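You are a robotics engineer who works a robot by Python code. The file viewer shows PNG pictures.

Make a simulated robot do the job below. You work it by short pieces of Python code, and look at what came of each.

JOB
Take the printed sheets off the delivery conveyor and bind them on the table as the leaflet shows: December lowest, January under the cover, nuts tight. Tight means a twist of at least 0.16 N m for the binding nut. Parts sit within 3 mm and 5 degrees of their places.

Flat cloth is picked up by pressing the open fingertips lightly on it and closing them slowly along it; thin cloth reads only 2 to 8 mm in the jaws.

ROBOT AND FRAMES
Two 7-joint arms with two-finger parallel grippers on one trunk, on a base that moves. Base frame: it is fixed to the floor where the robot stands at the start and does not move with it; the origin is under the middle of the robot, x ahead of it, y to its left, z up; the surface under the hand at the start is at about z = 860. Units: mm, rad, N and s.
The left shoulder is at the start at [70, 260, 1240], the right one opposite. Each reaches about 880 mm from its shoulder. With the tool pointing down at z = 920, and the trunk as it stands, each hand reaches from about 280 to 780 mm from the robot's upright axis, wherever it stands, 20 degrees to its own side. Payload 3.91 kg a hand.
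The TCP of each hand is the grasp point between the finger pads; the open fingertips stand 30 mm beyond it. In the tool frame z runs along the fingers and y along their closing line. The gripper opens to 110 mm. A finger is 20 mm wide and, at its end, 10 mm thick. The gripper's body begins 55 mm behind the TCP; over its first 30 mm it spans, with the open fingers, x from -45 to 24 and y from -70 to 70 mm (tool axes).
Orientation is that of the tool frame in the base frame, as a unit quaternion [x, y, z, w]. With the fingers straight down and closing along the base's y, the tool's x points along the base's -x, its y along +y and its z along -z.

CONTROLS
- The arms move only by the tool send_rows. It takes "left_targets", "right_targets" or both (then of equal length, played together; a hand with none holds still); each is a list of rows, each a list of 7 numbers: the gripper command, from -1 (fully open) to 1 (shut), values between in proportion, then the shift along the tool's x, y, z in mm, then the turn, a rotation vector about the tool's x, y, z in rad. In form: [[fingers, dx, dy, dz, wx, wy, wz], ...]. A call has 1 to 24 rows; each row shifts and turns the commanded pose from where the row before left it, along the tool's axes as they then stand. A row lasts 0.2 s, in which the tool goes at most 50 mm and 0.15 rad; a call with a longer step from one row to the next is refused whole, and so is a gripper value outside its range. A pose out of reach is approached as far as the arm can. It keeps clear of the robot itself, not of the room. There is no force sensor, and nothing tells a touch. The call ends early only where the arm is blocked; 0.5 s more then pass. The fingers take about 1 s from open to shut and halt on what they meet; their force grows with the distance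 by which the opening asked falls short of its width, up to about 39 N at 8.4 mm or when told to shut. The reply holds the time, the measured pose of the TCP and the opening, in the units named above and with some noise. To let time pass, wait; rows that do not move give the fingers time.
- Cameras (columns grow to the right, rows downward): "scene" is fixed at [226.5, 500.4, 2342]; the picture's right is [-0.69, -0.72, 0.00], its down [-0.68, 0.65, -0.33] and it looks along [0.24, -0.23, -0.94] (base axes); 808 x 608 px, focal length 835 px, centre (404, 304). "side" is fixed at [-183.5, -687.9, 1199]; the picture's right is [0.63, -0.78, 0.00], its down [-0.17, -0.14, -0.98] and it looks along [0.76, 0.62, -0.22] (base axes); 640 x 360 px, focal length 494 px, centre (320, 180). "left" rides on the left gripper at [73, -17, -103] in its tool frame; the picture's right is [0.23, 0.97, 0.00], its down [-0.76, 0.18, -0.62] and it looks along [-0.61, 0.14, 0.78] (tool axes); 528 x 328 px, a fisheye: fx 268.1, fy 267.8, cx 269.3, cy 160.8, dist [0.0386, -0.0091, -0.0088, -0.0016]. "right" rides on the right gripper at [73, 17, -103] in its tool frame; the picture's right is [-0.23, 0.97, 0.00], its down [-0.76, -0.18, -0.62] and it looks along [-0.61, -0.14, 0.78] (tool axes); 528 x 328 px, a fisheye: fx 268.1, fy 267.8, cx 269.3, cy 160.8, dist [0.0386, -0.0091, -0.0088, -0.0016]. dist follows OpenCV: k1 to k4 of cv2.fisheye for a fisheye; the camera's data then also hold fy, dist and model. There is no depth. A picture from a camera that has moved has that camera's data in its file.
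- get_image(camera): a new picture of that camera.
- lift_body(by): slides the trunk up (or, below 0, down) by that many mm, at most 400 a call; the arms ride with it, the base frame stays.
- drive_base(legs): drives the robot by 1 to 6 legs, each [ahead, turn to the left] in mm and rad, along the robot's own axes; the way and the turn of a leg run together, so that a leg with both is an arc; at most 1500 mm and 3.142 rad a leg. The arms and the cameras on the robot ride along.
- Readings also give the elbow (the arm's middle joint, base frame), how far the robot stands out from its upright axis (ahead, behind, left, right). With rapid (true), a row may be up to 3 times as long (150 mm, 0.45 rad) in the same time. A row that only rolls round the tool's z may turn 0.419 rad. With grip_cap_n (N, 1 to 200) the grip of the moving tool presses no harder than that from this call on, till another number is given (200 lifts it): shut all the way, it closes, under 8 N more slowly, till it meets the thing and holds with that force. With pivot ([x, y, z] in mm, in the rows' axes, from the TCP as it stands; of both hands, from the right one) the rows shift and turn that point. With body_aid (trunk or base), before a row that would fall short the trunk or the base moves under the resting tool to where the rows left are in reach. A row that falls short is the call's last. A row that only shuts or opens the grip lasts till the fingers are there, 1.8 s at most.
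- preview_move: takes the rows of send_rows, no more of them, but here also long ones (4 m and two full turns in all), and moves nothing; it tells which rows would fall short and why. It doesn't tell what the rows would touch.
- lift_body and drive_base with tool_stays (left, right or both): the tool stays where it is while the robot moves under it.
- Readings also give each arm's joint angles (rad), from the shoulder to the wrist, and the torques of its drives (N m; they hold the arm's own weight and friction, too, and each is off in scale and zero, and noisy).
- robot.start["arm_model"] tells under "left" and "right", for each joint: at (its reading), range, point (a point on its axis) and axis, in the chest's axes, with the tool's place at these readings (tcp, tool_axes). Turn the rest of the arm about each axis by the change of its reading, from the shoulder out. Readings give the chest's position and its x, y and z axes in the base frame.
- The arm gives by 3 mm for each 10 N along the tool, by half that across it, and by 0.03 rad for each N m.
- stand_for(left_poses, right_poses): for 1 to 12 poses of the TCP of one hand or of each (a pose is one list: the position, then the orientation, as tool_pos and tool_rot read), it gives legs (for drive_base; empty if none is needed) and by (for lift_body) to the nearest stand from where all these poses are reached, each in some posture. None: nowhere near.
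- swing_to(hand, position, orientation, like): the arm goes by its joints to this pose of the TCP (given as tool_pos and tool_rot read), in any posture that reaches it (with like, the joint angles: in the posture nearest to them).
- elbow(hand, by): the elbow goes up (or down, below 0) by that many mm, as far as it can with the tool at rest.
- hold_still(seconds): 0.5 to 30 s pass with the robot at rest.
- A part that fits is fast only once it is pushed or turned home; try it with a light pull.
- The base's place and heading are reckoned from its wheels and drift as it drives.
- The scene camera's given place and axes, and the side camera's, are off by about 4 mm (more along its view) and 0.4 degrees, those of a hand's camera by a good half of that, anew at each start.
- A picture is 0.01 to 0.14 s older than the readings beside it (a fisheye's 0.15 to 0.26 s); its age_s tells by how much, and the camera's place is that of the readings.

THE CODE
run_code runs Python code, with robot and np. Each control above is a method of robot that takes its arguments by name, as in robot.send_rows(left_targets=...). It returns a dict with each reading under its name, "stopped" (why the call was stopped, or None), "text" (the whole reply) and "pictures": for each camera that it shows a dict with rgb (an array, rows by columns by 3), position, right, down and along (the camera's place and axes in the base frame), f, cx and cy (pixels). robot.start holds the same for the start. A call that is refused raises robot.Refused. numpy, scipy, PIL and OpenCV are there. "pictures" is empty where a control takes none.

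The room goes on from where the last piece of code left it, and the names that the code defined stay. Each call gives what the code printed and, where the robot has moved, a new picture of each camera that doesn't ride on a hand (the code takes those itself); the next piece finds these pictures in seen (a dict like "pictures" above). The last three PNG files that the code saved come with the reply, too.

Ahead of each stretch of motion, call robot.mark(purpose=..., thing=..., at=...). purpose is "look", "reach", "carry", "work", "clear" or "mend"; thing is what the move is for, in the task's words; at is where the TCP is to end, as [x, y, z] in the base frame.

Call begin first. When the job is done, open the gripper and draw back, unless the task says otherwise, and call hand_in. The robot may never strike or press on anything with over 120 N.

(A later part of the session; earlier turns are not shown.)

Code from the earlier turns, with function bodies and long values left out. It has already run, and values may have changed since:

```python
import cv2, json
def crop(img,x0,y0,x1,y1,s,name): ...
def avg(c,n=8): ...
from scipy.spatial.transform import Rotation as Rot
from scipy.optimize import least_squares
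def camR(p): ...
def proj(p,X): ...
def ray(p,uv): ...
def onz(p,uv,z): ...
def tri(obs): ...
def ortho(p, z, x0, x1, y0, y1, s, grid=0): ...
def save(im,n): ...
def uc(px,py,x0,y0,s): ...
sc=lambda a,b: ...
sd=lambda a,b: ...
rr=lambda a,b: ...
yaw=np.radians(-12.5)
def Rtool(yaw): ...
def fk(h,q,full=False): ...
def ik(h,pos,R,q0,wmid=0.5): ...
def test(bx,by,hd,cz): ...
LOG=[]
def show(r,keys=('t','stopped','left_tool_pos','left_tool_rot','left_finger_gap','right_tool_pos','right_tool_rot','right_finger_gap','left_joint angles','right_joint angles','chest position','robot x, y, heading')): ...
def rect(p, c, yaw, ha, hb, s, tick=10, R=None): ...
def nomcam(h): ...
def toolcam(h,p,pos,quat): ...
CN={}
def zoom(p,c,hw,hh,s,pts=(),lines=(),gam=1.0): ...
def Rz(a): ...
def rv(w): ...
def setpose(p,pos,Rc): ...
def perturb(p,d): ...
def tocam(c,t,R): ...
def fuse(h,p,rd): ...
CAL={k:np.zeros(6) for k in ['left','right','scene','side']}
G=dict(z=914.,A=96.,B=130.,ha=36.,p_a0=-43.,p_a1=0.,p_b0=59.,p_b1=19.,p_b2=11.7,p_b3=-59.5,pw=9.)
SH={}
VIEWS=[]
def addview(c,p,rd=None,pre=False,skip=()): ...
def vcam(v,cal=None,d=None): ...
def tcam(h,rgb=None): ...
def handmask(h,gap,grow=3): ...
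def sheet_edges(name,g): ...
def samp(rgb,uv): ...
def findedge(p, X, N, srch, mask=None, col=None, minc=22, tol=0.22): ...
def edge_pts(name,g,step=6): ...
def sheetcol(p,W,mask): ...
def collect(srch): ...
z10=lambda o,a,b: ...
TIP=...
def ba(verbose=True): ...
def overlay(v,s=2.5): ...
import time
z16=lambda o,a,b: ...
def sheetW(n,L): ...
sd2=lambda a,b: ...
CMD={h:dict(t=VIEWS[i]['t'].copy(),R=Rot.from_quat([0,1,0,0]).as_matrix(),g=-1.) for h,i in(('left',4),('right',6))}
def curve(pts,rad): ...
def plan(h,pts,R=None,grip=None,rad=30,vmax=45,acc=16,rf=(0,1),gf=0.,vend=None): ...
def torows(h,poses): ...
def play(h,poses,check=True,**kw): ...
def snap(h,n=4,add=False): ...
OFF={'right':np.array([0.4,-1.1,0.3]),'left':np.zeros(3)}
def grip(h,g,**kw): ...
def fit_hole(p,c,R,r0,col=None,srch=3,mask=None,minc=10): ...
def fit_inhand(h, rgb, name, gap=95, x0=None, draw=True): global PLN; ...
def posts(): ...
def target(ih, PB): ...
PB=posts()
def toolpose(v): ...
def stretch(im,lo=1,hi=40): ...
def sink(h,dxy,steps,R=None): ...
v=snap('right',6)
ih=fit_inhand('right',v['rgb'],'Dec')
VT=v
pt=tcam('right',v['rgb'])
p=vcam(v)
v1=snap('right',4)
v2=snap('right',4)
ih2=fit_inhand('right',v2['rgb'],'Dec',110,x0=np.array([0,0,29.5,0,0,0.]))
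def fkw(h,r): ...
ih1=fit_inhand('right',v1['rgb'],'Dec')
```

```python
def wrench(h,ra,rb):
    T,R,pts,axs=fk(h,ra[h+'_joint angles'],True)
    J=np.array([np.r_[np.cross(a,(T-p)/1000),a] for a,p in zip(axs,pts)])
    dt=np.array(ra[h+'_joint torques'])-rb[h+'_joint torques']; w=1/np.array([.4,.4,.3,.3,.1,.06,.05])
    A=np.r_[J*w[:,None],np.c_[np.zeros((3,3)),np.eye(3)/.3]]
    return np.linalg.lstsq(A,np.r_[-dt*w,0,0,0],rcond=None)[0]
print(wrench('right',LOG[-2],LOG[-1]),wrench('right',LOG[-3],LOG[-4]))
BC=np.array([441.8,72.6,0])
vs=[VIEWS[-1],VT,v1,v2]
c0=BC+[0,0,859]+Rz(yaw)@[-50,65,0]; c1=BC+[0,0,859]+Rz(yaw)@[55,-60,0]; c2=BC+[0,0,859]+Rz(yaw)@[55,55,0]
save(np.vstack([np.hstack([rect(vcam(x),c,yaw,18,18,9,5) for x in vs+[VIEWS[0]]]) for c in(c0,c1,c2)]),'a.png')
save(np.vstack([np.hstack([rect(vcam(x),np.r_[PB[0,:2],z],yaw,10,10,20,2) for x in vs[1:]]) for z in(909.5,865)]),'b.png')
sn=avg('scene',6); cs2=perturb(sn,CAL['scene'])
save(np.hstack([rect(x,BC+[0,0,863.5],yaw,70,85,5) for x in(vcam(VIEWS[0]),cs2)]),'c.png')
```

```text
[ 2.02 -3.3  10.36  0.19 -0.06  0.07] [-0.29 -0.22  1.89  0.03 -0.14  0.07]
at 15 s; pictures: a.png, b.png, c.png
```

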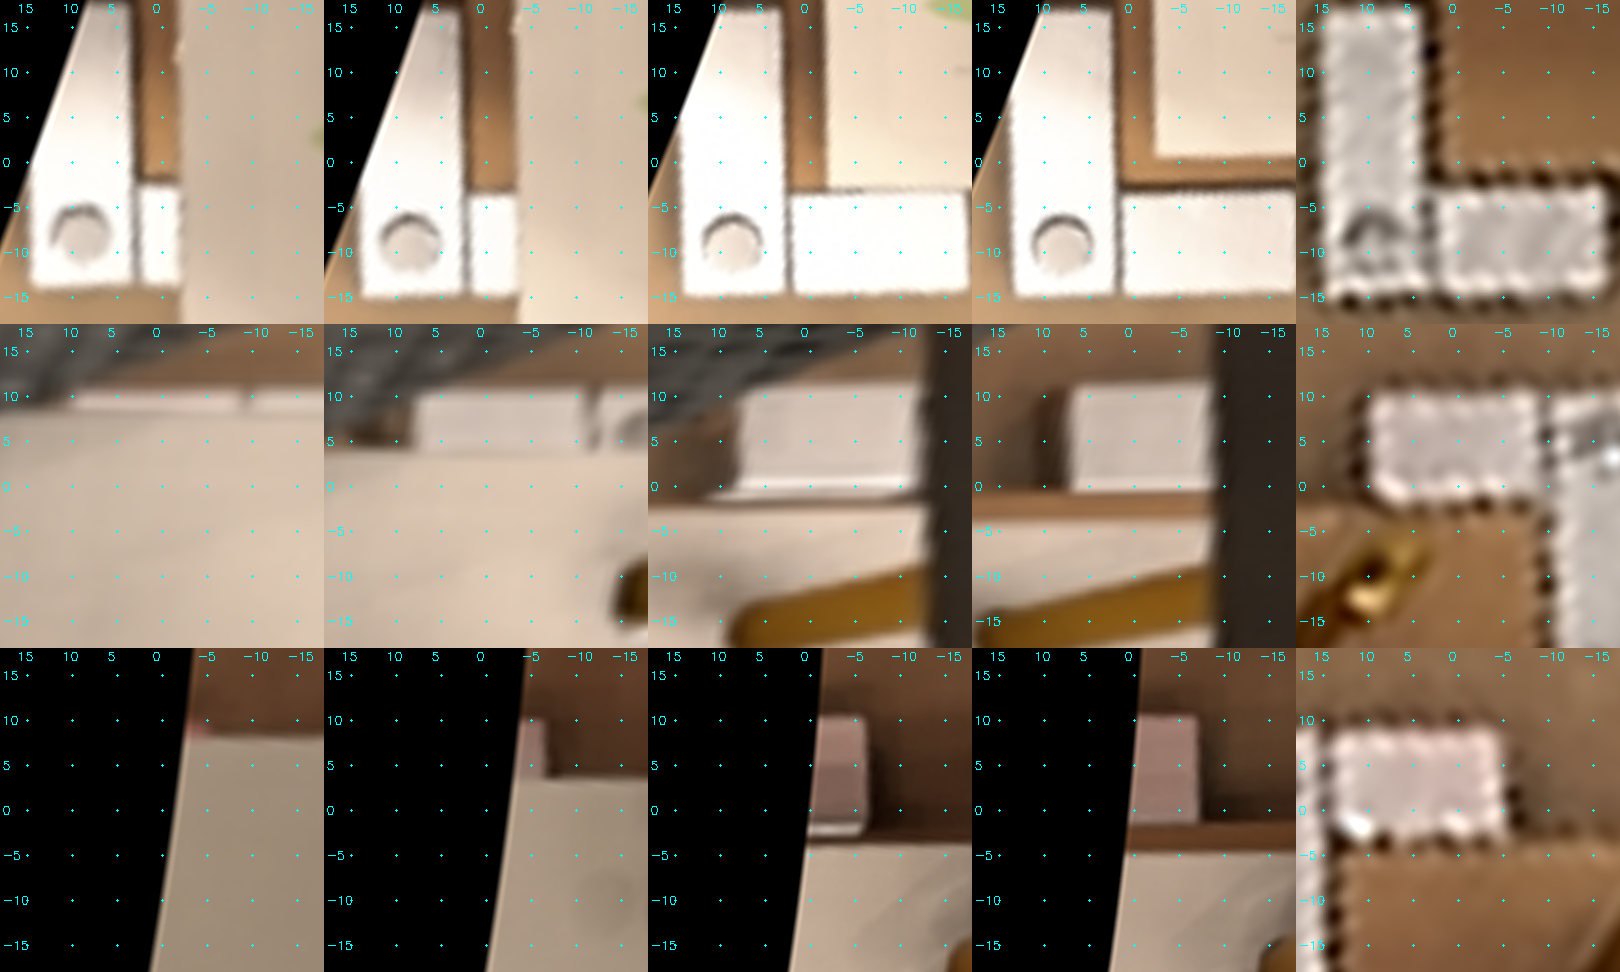

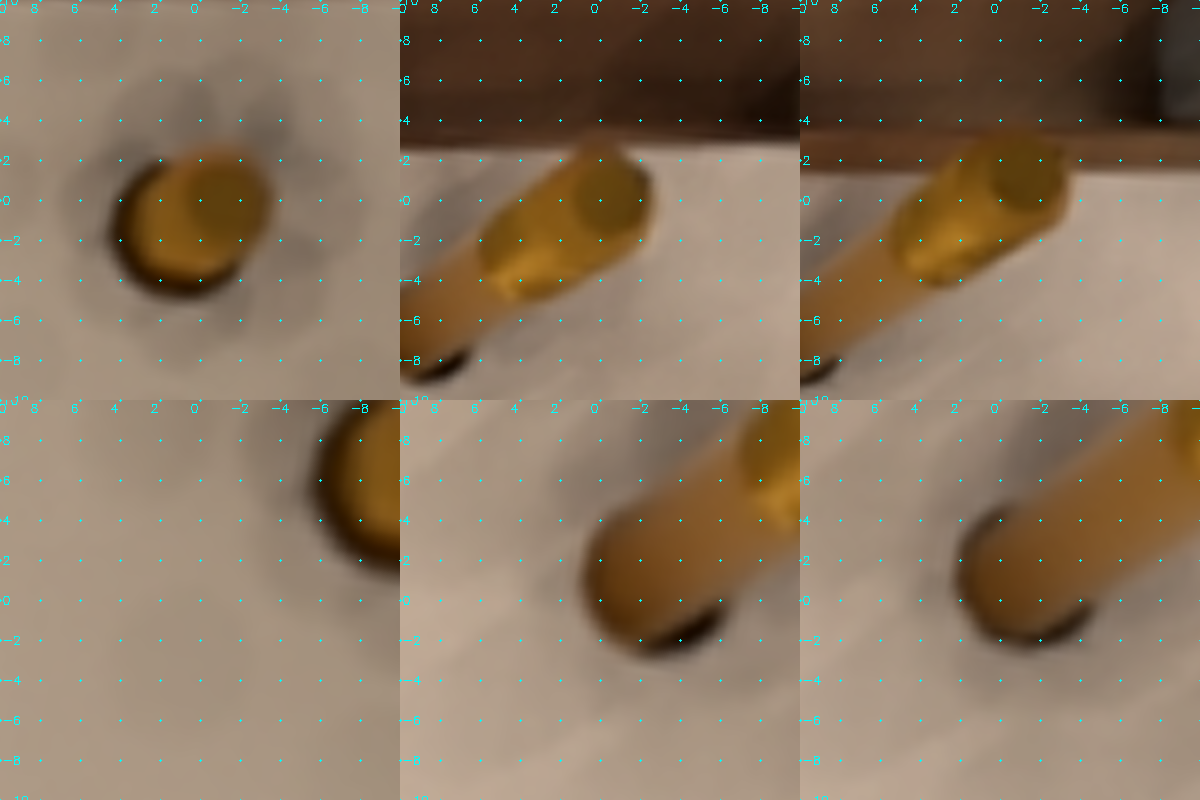

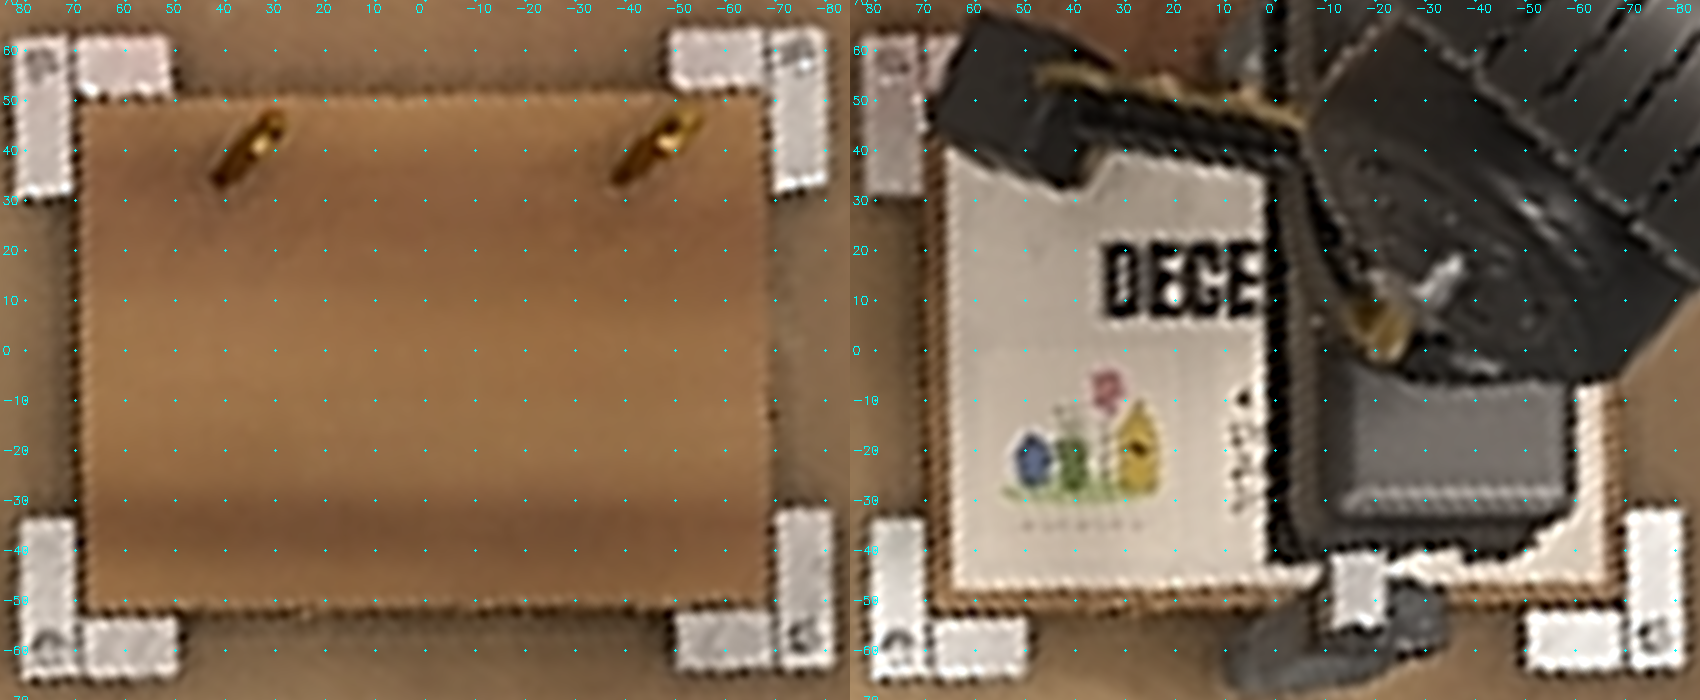

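```python
G.update(bx=441.8,by=72.9,byaw=np.radians(-11.8),bz=859.,Ai=52.5,Bi=69.5,Ao=64.,Bo=81.,Ae=32.,Be=50.)
def br_pts(g,step=1.5):
    P=[];N=[];I=[]
    for sa in(1,-1):
        for sb in(1,-1):
            E=[(0,g['Ao'],52,79,-1),(1,g['Bo'],34,62,-1),(0,g['Ae'],71.5,79,1),(1,g['Be'],54.5,62,1),(1,g['Bi'],34,50,1)]
            for j,(ax,c,t0,t1,sg) in enumerate(E):
                for t in np.arange(t0,t1+.1,step):
                    P.append([sa*c,sb*t,0] if ax==0 else [sa*t,sb*c,0]); N.append([sg*sa,0,0] if ax==0 else [0,sg*sb,0]); I.append(j+10*((sa<0)*2+(sb<0)))
    return np.array(P,float),np.array(N,float),np.array(I)
def brW(L,g): return L@Rz(g['byaw']).T+[g['bx'],g['by'],g['bz']]
def heldmask(h,ih,grow=2):
    m=np.zeros((328,528),np.uint8); C=np.array([[48,65,0],[48,-65,0],[-48,-65,0],[-48,65,0],[48,65,0.]]); C=np.concatenate([np.linspace(C[i],C[i+1],15) for i in range(4)])
    cv2.fillPoly(m,[np.round(proj(tcam(h),C@ih['R'].T+ih['t'])).astype(np.int32)],1)
    return cv2.dilate(m,np.ones((2*grow+1,2*grow+1),np.uint8))>0
def vmask(v):
    if 'gap' not in v: return None
    m=handmask(v['c'],v['gap'],2)
    return m|heldmask(v['c'],v['ih'],1) if 'ih' in v else m
def collect_br(v,srch):
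    p=vcam(v); L,N,I=br_pts(G); Rb=Rz(G['byaw']); X=brW(L,G); Nw=N@Rb.T
    uv,ok,nn=findedge(p,X,Nw,srch,vmask(v),None,minc=18)
    # only edges whose side wall is hidden or seen edge-on, and whose inside is pale metal
    dv=p['position']-X; face=-(dv*Nw).sum(1)/dv[:,2]
    ci=samp(p['rgb'],uv+nn*1.5); co=samp(p['rgb'],uv-nn*1.5)
    ok&=(face<0.15)&(ci[:,2]/(ci[:,0]+1)>co[:,2]/(co[:,0]+1)+.08)&(ci[:,2]>co[:,2]+10)
    v['br']=(ok,uv[ok],nn[ok])
def collect_v(v,srch,names=None):
    p=vcam(v); v['obs']={}; mask=vmask(v)
    for n,s in SH.items():
        if n in v['skip'] or n in v['gone'] or v['c']=='side': continue
        R=Rz(s[2]); W=lambda L:L@R.T+[s[0],s[1],G['z']]
        dv=np.array([s[0],s[1],G['z']])-p['position']
        if 'gap' in v and (np.linalg.norm(dv)>480 or -dv[2]/np.linalg.norm(dv)<0.45): continue
        col=sheetcol(p,W,mask)
        if col is None: continue
        L,N,I=edge_pts(n,G); uv,ok,nn=findedge(p,W(L),N@R.T,srch,mask,col)
        if ok.sum()>12: v['obs'][n]=(ok,uv[ok],nn[ok])
    if v.get('usebr'): collect_br(v,srch)
def collect(srch):
    for v in VIEWS: collect_v(v,srch)
rob=lambda e:np.sign(e)*np.sqrt(np.log1p((e/0.5)**2))*0.5
def vres(v,p,g,sh,Ls,Lb):
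    ee=[]
    for n,(ok,uv,nn) in v['obs'].items():
        L=Ls['Dec' if n in('Dec','Cov') else 'Jan'][ok]; s=sh[n]
        ee.append(((proj(p,L@Rz(s[2]).T+[s[0],s[1],g['z']])-uv)*nn).sum(1))
    if 'br' in v:
        ok,uv,nn=v['br']; ee.append(((proj(p,brW(Lb[ok],g))-uv)*nn).sum(1))
    return np.concatenate(ee) if ee else np.zeros(0)
def ba(verbose=True):
    gk=list(G); sk=list(SH); hv=[v for v in VIEWS if 'gap' in v]
    x0=np.r_[np.concatenate([CAL[k] for k in['left','right','scene','pre']]),[G[k] for k in gk],np.concatenate([SH[k] for k in sk]),np.concatenate([v['d'] for v in hv])]
    def un(x):
        cal=dict(left=x[:6],right=x[6:12],scene=x[12:18],pre=x[18:21],side=CAL['side']); i=21
        g=dict(zip(gk,x[i:i+len(gk)])); i+=len(gk)
        sh={k:x[i+3*j:i+3*j+3] for j,k in enumerate(sk)}; i+=3*len(sk)
        return cal,g,sh,{id(v):x[i+6*j:i+6*j+6] for j,v in enumerate(hv)}
    cache={}
    def f(x,rep=False):
        cal,g,sh,ds=un(x); res=[]; key=tuple(g.values())
        if key not in cache: cache[key]=({k:edge_pts(k,g)[0] for k in('Dec','Jan')},br_pts(g)[0])
        Ls,Lb=cache[key]
        for v in VIEWS:
            e=vres(v,vcam(v,cal,ds.get(id(v))),g,sh,Ls,Lb); res.append(rob(e))
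            if rep and len(e): print(v['c'],list(v['obs']),'br',v['br'][0].sum() if 'br' in v else 0,'n',len(e),'mad',np.median(abs(e)).round(2),'d',ds.get(id(v),np.zeros(6))*[1,1,1,1e3,1e3,1e3])
        for h in['left','right']:
            c=perturb(CN[h],cal[h])
            e=np.array([proj(c,np.array([a*g['pw'],y,30.]))-uv for (a,y),uv in TIP[h]]); res.append(e.ravel()/0.4)
            res.append(cal[h]/[2.3,2.3,2.3,.004,.004,.004])
        res+=[cal['scene']/[5,5,8,.007,.007,.007],cal['pre']/[2,2,.003],[(g['ha']-36),(g['pw']-9.5)/.7]]
        res+=[(np.array([g[k] for k in gk])-[G[k] for k in gk])/20]+[(sh[k]-SH[k])/[30,30,.3] for k in sk]
        res+=[d/[.6,.6,.6,.0012,.0012,.0012] for d in ds.values()]
        return np.concatenate(res)
    s=least_squares(f,x0,x_scale='jac',max_nfev=10)
    cal,g,sh,ds=un(s.x)
    if verbose: f(s.x,True)
    CAL.update(cal); G.update(g); SH.update(sh)
    for v in hv: v['d']=ds[id(v)]
    if verbose:
        for k in CAL: print(k,CAL[k]*([1,1,1,1e3,1e3,1e3] if k!='pre' else [1,1,1e3]))
        print({k:round(float(v),3) for k,v in G.items()})
        print({k:(v*[1,1,57.3]).round(1).tolist() for k,v in SH.items()})
VH=VIEWS[-1]; VH['ih']=ih; VT['ih']=ih; v1['ih']=ih1; v2['ih']=ih2
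for x in(VT,v1,v2): x['skip']={'Nov','Jan','Apr','Jun','May'}; VIEWS.append(x)
for x in(VIEWS[0],VIEWS[1],VIEWS[3],VIEWS[5],VIEWS[6],VH,VT,v1,v2): x['usebr']=True
t0=time.time(); collect(4); ba(False); collect(2); ba(); print(time.time()-t0)
def ovbr(v,s=2.5,c=(264,120),hw=200,hh=120):
    p=vcam(v); L,N,I=br_pts(G); pts=list(v['br'][1])+[q for o in v['obs'].values() for q in o[1]]
    return zoom(p,c,hw,hh,s,pts,[proj(p,brW(L[I==j],G)) for j in set(I)])[0]
save(np.vstack([ovbr(VH,3.5),ovbr(v2,3.5)]),'a.png'); save(ovbr(VIEWS[0],9,(486,340),65,55),'b.png')
```

```text
scene ['Mar', 'Jul', 'Apr', 'Jan', 'Jun', 'Feb', 'Sep', 'Nov', 'Cov', 'May', 'Dec', 'Oct'] br 122 n 1546 mad 0.07 d [0. 0. 0. 0. 0. 0.]
scene ['Apr', 'Jan', 'Jun', 'Feb', 'Nov', 'Cov'] br 122 n 844 mad 0.07 d [0. 0. 0. 0. 0. 0.]
left ['Nov', 'Cov'] br 36 n 134 mad 0.14 d [ 0.11 -0.05  0.01 -0.    0.22 -0.  ]
left ['Apr', 'Sep', 'Aug', 'Nov'] br 0 n 342 mad 0.14 d [-0.22 -0.57 -0.93 -0.19  0.16 -0.11]
right ['May'] br 122 n 233 mad 0.14 d [-0.28  0.05 -0.1  -0.11  0.37  0.44]
right ['Cov', 'May', 'Dec'] br 101 n 339 mad 0.14 d [ 0.09 -0.34 -0.62 -0.1   0.22 -0.58]
right ['Feb', 'Dec'] br 0 n 121 mad 0.12 d [ 0.76 -0.08 -0.18  0.16  0.66  0.28]
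right ['Feb', 'Dec'] br 0 n 90 mad 0.17 d [-0.1  -0.54  1.72 -0.37 -0.67 -0.33]
right ['Cov'] br 30 n 55 mad 0.15 d [-0.44 -0.09  0.72 -0.13 -0.1   0.21]
right [] br 40 n 40 mad 0.08 d [ 0.23  0.45 -0.09  0.06 -0.08 -0.14]
right [] br 60 n 60 mad 0.09 d [-0.11  0.29 -0.2  -0.04  0.08 -0.06]
right [] br 62 n 62 mad 0.14 d [-0.02  0.94 -0.35  0.08  0.09 -0.05]
left [-2.47  0.28  0.77  2.61  3.55 -2.94]
right [ 0.58 -2.98 -0.44  1.75  2.5   2.2 ]
scene [-1.54 -3.33  1.84 -0.56  5.22  0.43]
side [-7.66  0.66  0.3  -1.3   4.42  2.48]
pre [-1.91 -0.04  1.11]
{'z': 912.395, 'A': 96.219, 'B': 130.955, 'ha': 36.0, 'p_a0': -41.552, 'p_a1': 0.724, 'p_b0': 58.977, 'p_b1': 19.417, 'p_b2': 12.003, 'p_b3': -59.096, 'pw': 9.273, 'bx': 442.154, 'by': 71.169, 'byaw': -0.206, 'bz': 860.558, 'Ai': 52.5, 'Bi': 70.269, 'Ao': 63.739, 'Bo': 81.438, 'Ae': 32.711, 'Be': 49.994}
{'Mar': [804.6, 435.6, -11.4], 'Jul': [775.4, 295.0, -10.0], 'Apr': [746.2, 154.4, -13.5], 'Jan': [716.8, 14.1, -12.8], 'Jun': [687.5, -126.4, -11.2], 'Feb': [658.4, -266.8, -13.6], 'Sep': [667.2, 464.3, -13.5], 'Aug': [637.8, 323.7, -11.5], 'Nov': [608.5, 183.0, -12.7], 'Cov': [579.2, 42.7, -11.6], 'May': [549.8, -97.6, -11.4], 'Dec': [520.9, -238.3, -12.2], 'Oct': [491.5, -378.9, -11.6]}
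21.8608877658844
at 15 s; pictures: a.png, b.png
```

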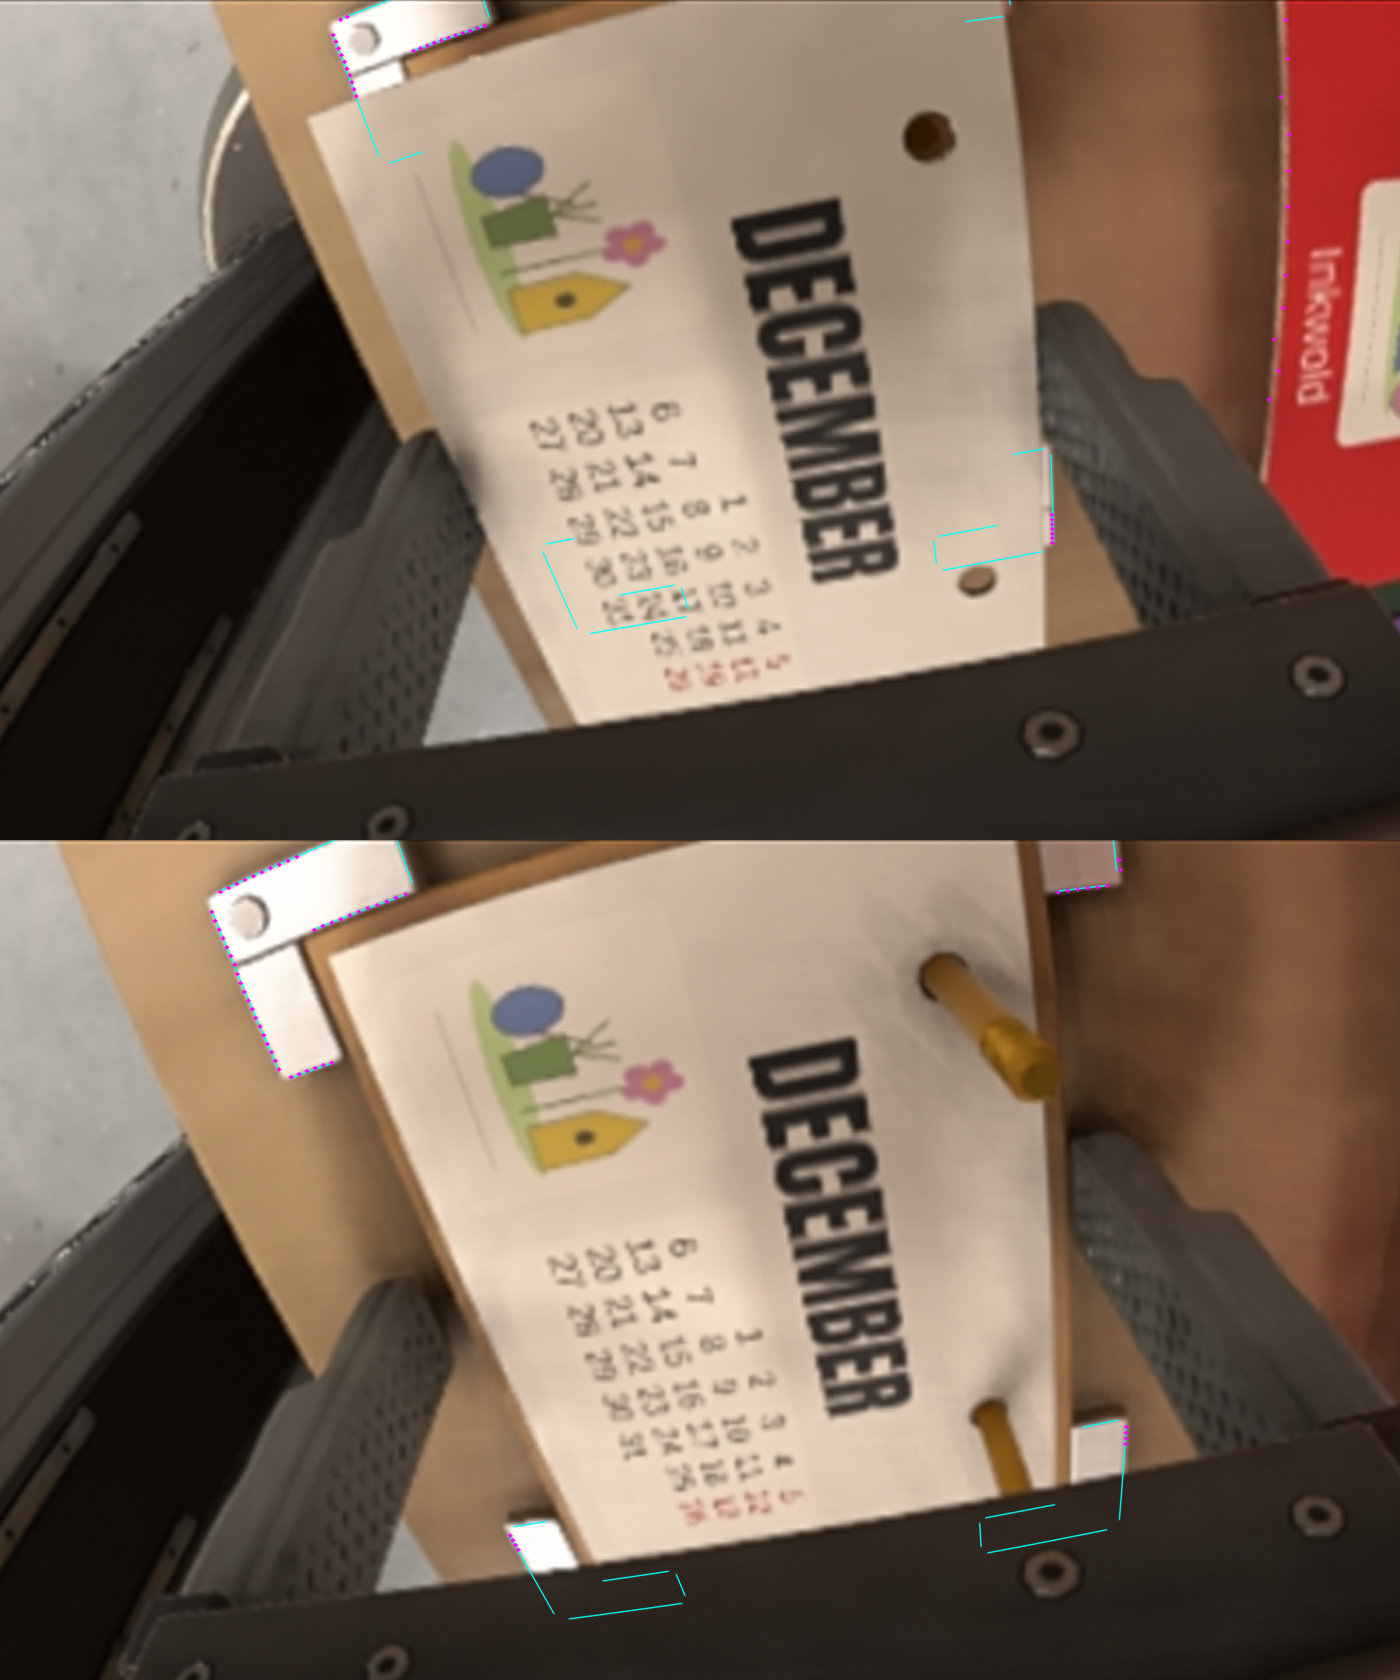

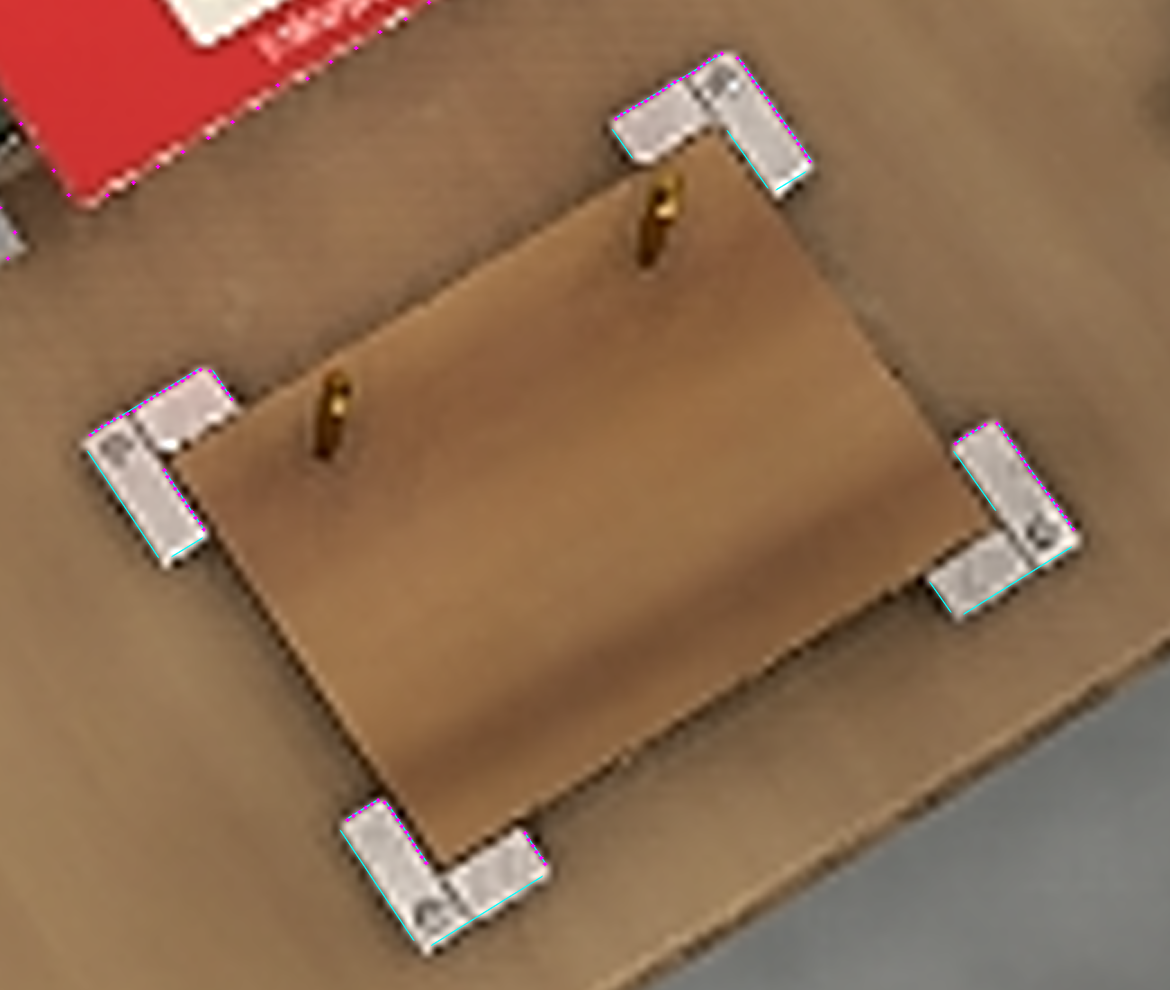

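```python
def toB(X): return (np.asarray(X)-[G['bx'],G['by'],0])@Rz(G['byaw'])
def fromB(L): return np.asarray(L,float)@Rz(G['byaw']).T+[G['bx'],G['by'],0]
def toolB(v):
    t,R=toolpose(v); return toB(t), Rot.from_matrix(R@Rtool(G['byaw']).T).as_rotvec()@Rz(G['byaw'])*1e3
for x in(VH,VT,v1,v2):
    t,R=toolpose(x); print(*toolB(x),'holes',toB(x['ih']['H']@R.T+t).ravel(),'ctr',toB(R@x['ih']['t']+t))
print('first posts',toB(posts()))
CC=np.stack([np.cos(np.linspace(0,2*np.pi,40)),np.sin(np.linspace(0,2*np.pi,40)),np.zeros(40)],1)
def postov(v,pb,zs,hw=30,s=10,zc=888):
    p=vcam(v); out=[]
    for P in pb:
        out.append(zoom(p,proj(p,fromB([P[0],P[1],zc])),hw,hw,s,lines=[proj(p,fromB(CC*r_+[P[0],P[1],z])) for z,r_ in zs])[0])
    return np.hstack(out)
PP=np.array([[35.5,40],[35.5,-40]])
save(np.vstack([postov(v2,PP,[(865,2.6),(880,2.6),(898,3),(909.5,1.9)]),postov(VT,PP,[(909.5,1.9)],20,15,905)]),'a.png')
```

```text
[ -0.42   2.81 942.5 ] [ 3.63  1.79 -3.95] holes [ 34.86  42.74 917.91  34.23 -37.26 918.  ] ctr [ -0.75   3.02 917.73]
[ -0.8    1.12 927.56] [ 3.23  1.27 -3.27] holes [ 34.47  41.07 902.97  33.89 -38.93 903.09] ctr [ -1.12   1.32 902.79]
[ -0.81   0.62 894.81] [ 0.59 -1.78 -1.63] holes [ 34.39  40.67 873.1   34.16 -39.32 874.47] ctr [ -0.99   0.75 872.13]
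[ -1.76   1.56 890.94] [ 0.43  0.23 -2.33] holes [ 35.76  40.61 864.47  35.6  -39.39 863.97] ctr [  0.38   0.68 864.02]
first posts [[ 34.74  40.37 862.72]
 [ 34.14 -39.74 862.72]]
at 15 s; pictures: a.png
```

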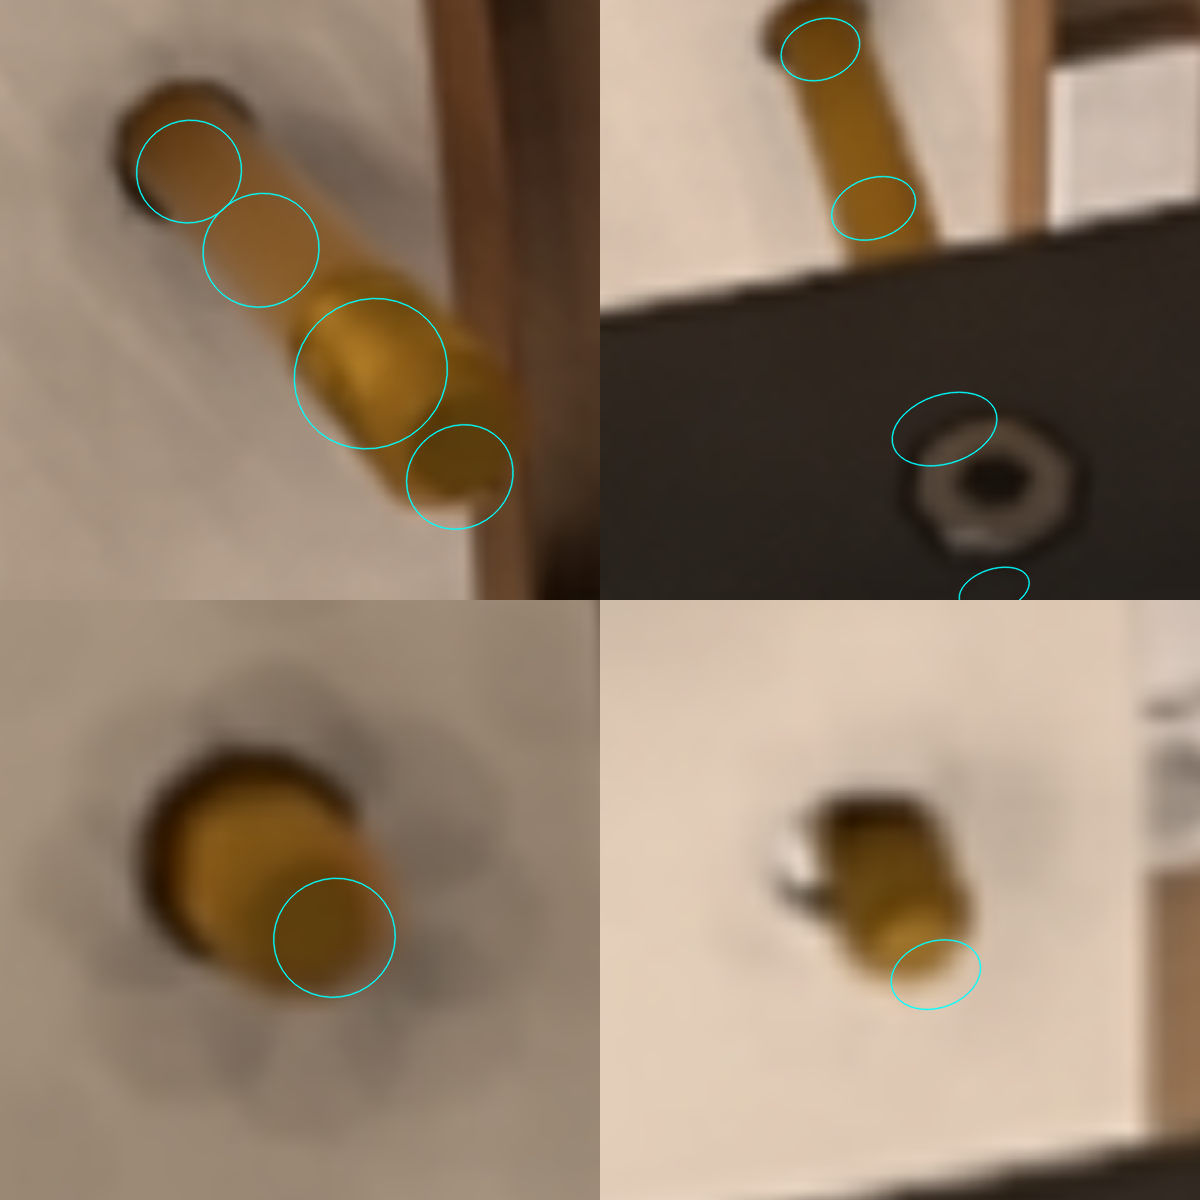

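```python
OFF['right']=np.array([1.6,-.6,-.2]); ZG=939.4
NAME=dict(Jan='January',Feb='February',Mar='March',Apr='April',May='May',Jun='June',Jul='July',Aug='August',Sep='September',Oct='October',Nov='November',Dec='December',Cov='cover')
def reach(h,n,zend=0,ztrav=972,first=True):
    s=SH[n]; c=CMD[h]['t']; end=np.array([s[0],s[1],ZG+zend])-OFF[h]
    pts=([np.r_[c[:2],ztrav]] if first else [])+[np.r_[end[:2],max(ztrav,end[2]+20)],end]
    ps=plan(h,pts,Rtool(s[2]),rad=[22,18] if first else 25,rf=(.15,.85) if first else (0,.85))
    pv=robot.preview_move(**{h+'_targets':torows(h,ps)})['text']
    if pv!='every row is in reach': raise RuntimeError(pv)
    robot.mark(purpose='reach',thing=NAME[n]+' sheet',at=[s[0],s[1],ZG])
    play(h,ps,check=False)
def fit_view(v,srchs=(4,2),sig=.7):
    Ls={k:edge_pts(k,G)[0] for k in('Dec','Jan')}; Lb=br_pts(G)[0]
    for sr in srchs:
        collect_v(v,sr)
        s=least_squares(lambda d:np.r_[rob(vres(v,vcam(v,CAL,d),G,SH,Ls,Lb)),d/[sig,sig,sig,.0012,.0012,.0012]],v['d'],x_scale='jac'); v['d']=s.x
    e=vres(v,vcam(v),G,SH,Ls,Lb); t,R=toolpose(v)
    print('view',{k:int(o[0].sum()) for k,o in v['obs'].items()},'br',v['br'][0].sum() if 'br' in v else 0,'mad',np.median(abs(e)).round(2),'d',v['d']*[1,1,1,1e3,1e3,1e3],'tool',t,'-cmd',t-CMD[v['c']]['t'],Rot.from_matrix(R@CMD[v['c']]['R'].T).as_rotvec()*1e3)
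    return t,R
s=SH['Oct']; ps=plan('right',[np.r_[CMD['right']['t'][:2],972],[s[0],s[1],972],[s[0],s[1],ZG]],rad=[22,18])
print(np.array([p[0] for p in ps]).round(0))
reach('right','Oct')
v=snap('right'); t,R=fit_view(v); print(R.T@(np.r_[SH['Oct'][:2],913.4]-t)); VIEWS.append(v)
save(overlay(v),'a.png')
```

```text
[[ 440.   72.  902.]
 [ 440.   72.  927.]
 [ 440.   72.  952.]
 [ 441.   60.  967.]
 [ 445.   27.  972.]
 [ 450.  -17.  972.]
 [ 455.  -61.  972.]
 [ 460. -106.  972.]
 [ 465. -150.  972.]
 [ 470. -195.  972.]
 [ 476. -239.  972.]
 [ 481. -284.  972.]
 [ 485. -326.  972.]
 [ 489. -358.  971.]
 [ 491. -377.  962.]
 [ 492. -379.  946.]
 [ 492. -379.  939.]]
right 17 rows t 18.9 stopped None cmd [ 489.9 -378.3  939.6] err [ 1.2 -0.4 -0.3] [4.4 1.  5.8] gap 110.0 chest z 1244.6 q [1.827, 1.066, -2.103, 2.295, -1.255, -0.106, -1.763]
view {'Oct': 63} br 0 mad 0.24 d [ 0.29 -0.31 -0.41 -0.03  0.12  0.13] tool [ 491.21 -379.6   939.14] -cmd [ 1.3  -1.33 -0.46] [4.5  0.78 5.51]
[ 0.66  0.19 25.75]
at 19 s; pictures: scene, side, a.png
```

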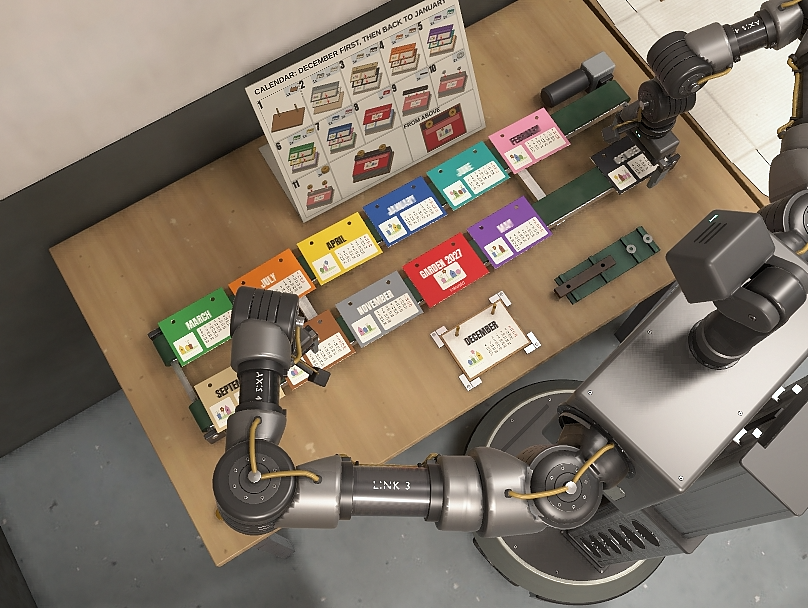

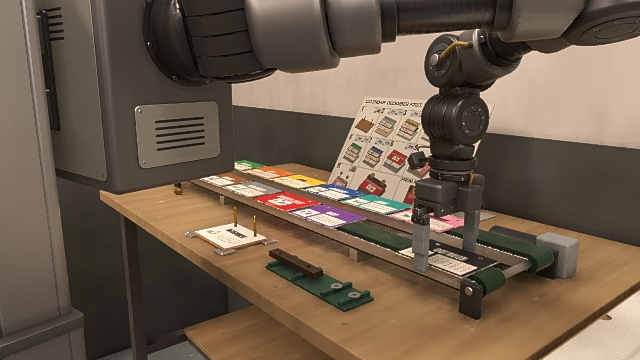

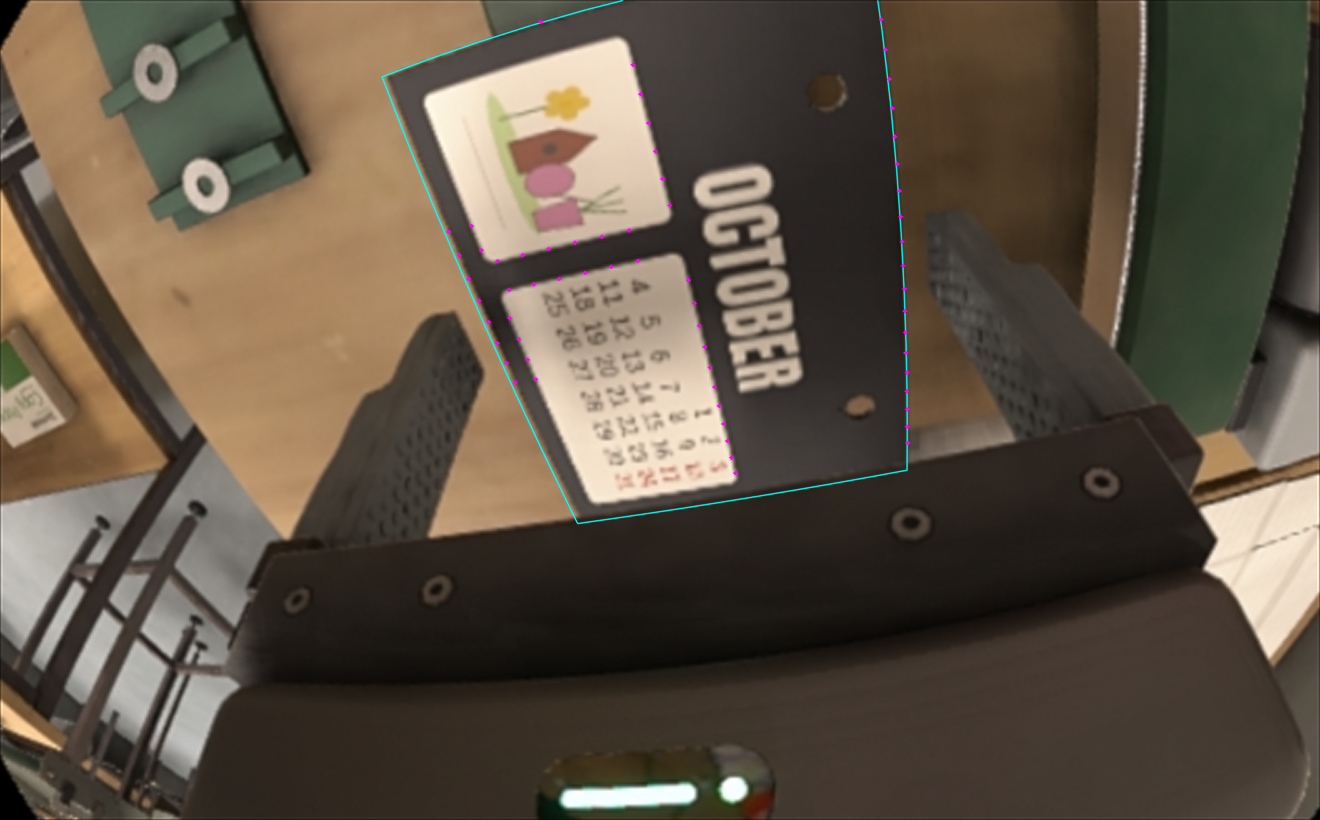

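```python
OFF['left']=np.array([1.4,0,.1])
reach('left','Nov',zend=22,ztrav=985,first=False)
v=snap('left'); v['usebr']=True; t,R=fit_view(v); VIEWS.append(v)
collect(2.5); ba()
print(toolpose(v)[0]-CMD['left']['t'])
save(overlay(v),'a.png')
```

```text
left 16 rows t 22.4 stopped None cmd [607.1 183.  961.3] err [ 1.7 -0.8 -2.8] [ 5.6 -0.6  6.7] gap 110.0 chest z 1245.3 q [1.824, 0.405, -2.053, 1.911, -1.143, 0.096, 1.253]
view {'Apr': 91, 'Nov': 110} br 42 mad 0.18 d [-0.18 -0.23  2.7  -0.82  2.18  0.29] tool [608.21 182.04 961.71] -cmd [ 1.08 -0.96  0.41] [5.77 2.84 6.21]
scene ['Mar', 'Jul', 'Apr', 'Jan', 'Jun', 'Feb', 'Sep', 'Nov', 'Cov', 'May', 'Dec', 'Oct'] br 122 n 1547 mad 0.07 d [0. 0. 0. 0. 0. 0.]
scene ['Apr', 'Jan', 'Jun', 'Feb', 'Nov', 'Cov'] br 122 n 844 mad 0.07 d [0. 0. 0. 0. 0. 0.]
left ['Nov', 'Cov'] br 36 n 134 mad 0.14 d [ 0.09  0.08 -0.35  0.53  0.26 -0.05]
left ['Apr', 'Sep', 'Aug', 'Nov'] br 0 n 355 mad 0.14 d [-0.22 -0.54 -1.52  0.35  0.63 -0.03]
right ['May'] br 122 n 233 mad 0.14 d [-0.29 -0.07 -0.14 -0.29  0.41  0.41]
right ['Cov', 'May', 'Dec'] br 101 n 339 mad 0.14 d [ 0.01 -0.26 -0.73  0.    0.3  -0.51]
right ['Feb', 'Dec'] br 0 n 121 mad 0.12 d [ 0.7  -0.06 -0.25  0.13  0.58  0.27]
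right ['Feb', 'Dec'] br 0 n 92 mad 0.18 d [-0.21 -0.49  1.72 -0.4  -0.65 -0.27]
right ['Cov'] br 29 n 54 mad 0.18 d [-0.38 -0.04  0.64 -0.15 -0.15  0.15]
right [] br 38 n 38 mad 0.08 d [ 0.28  0.49 -0.25  0.09 -0.09 -0.17]
right [] br 61 n 61 mad 0.09 d [ 0.04  0.34 -0.28 -0.04  0.05 -0.06]
right [] br 62 n 62 mad 0.14 d [ 0.08  0.99 -0.5   0.09  0.06 -0.09]
right ['Oct'] br 0 n 63 mad 0.18 d [ 0.16 -0.15 -0.36 -0.03  0.1   0.01]
left ['Apr', 'Nov'] br 42 n 243 mad 0.12 d [-0.24 -0.24  2.03 -0.52  1.2  -0.08]
left [-2.07  0.37  0.67  3.07  1.39 -2.49]
right [ 0.43 -2.83 -0.2   2.5   2.82  2.69]
scene [-2.36 -3.22  1.51 -0.54  4.66  0.21]
side [-7.66  0.66  0.3  -1.3   4.42  2.48]
pre [-2.14  0.13  1.5 ]
{'z': 912.018, 'A': 96.221, 'B': 130.961, 'ha': 36.0, 'p_a0': -41.639, 'p_a1': 0.599, 'p_b0': 58.994, 'p_b1': 19.387, 'p_b2': 11.968, 'p_b3': -59.111, 'pw': 9.277, 'bx': 442.11, 'by': 71.135, 'byaw': -0.207, 'bz': 859.68, 'Ai': 52.5, 'Bi': 70.274, 'Ao': 63.87, 'Bo': 81.504, 'Ae': 32.671, 'Be': 49.924}
{'Mar': [804.7, 435.6, -11.4], 'Jul': [775.6, 294.9, -10.0], 'Apr': [746.3, 154.4, -13.5], 'Jan': [716.8, 14.0, -12.8], 'Jun': [687.4, -126.5, -11.2], 'Feb': [658.3, -267.0, -13.6], 'Sep': [667.3, 464.3, -13.5], 'Aug': [637.9, 323.7, -11.5], 'Nov': [608.6, 183.0, -12.8], 'Cov': [579.2, 42.7, -11.6], 'May': [549.8, -97.7, -11.4], 'Dec': [520.8, -238.4, -12.2], 'Oct': [491.4, -378.9, -11.7]}
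[ 1.02 -0.98 -0.27]
at 22 s; pictures: scene, side, a.png
```

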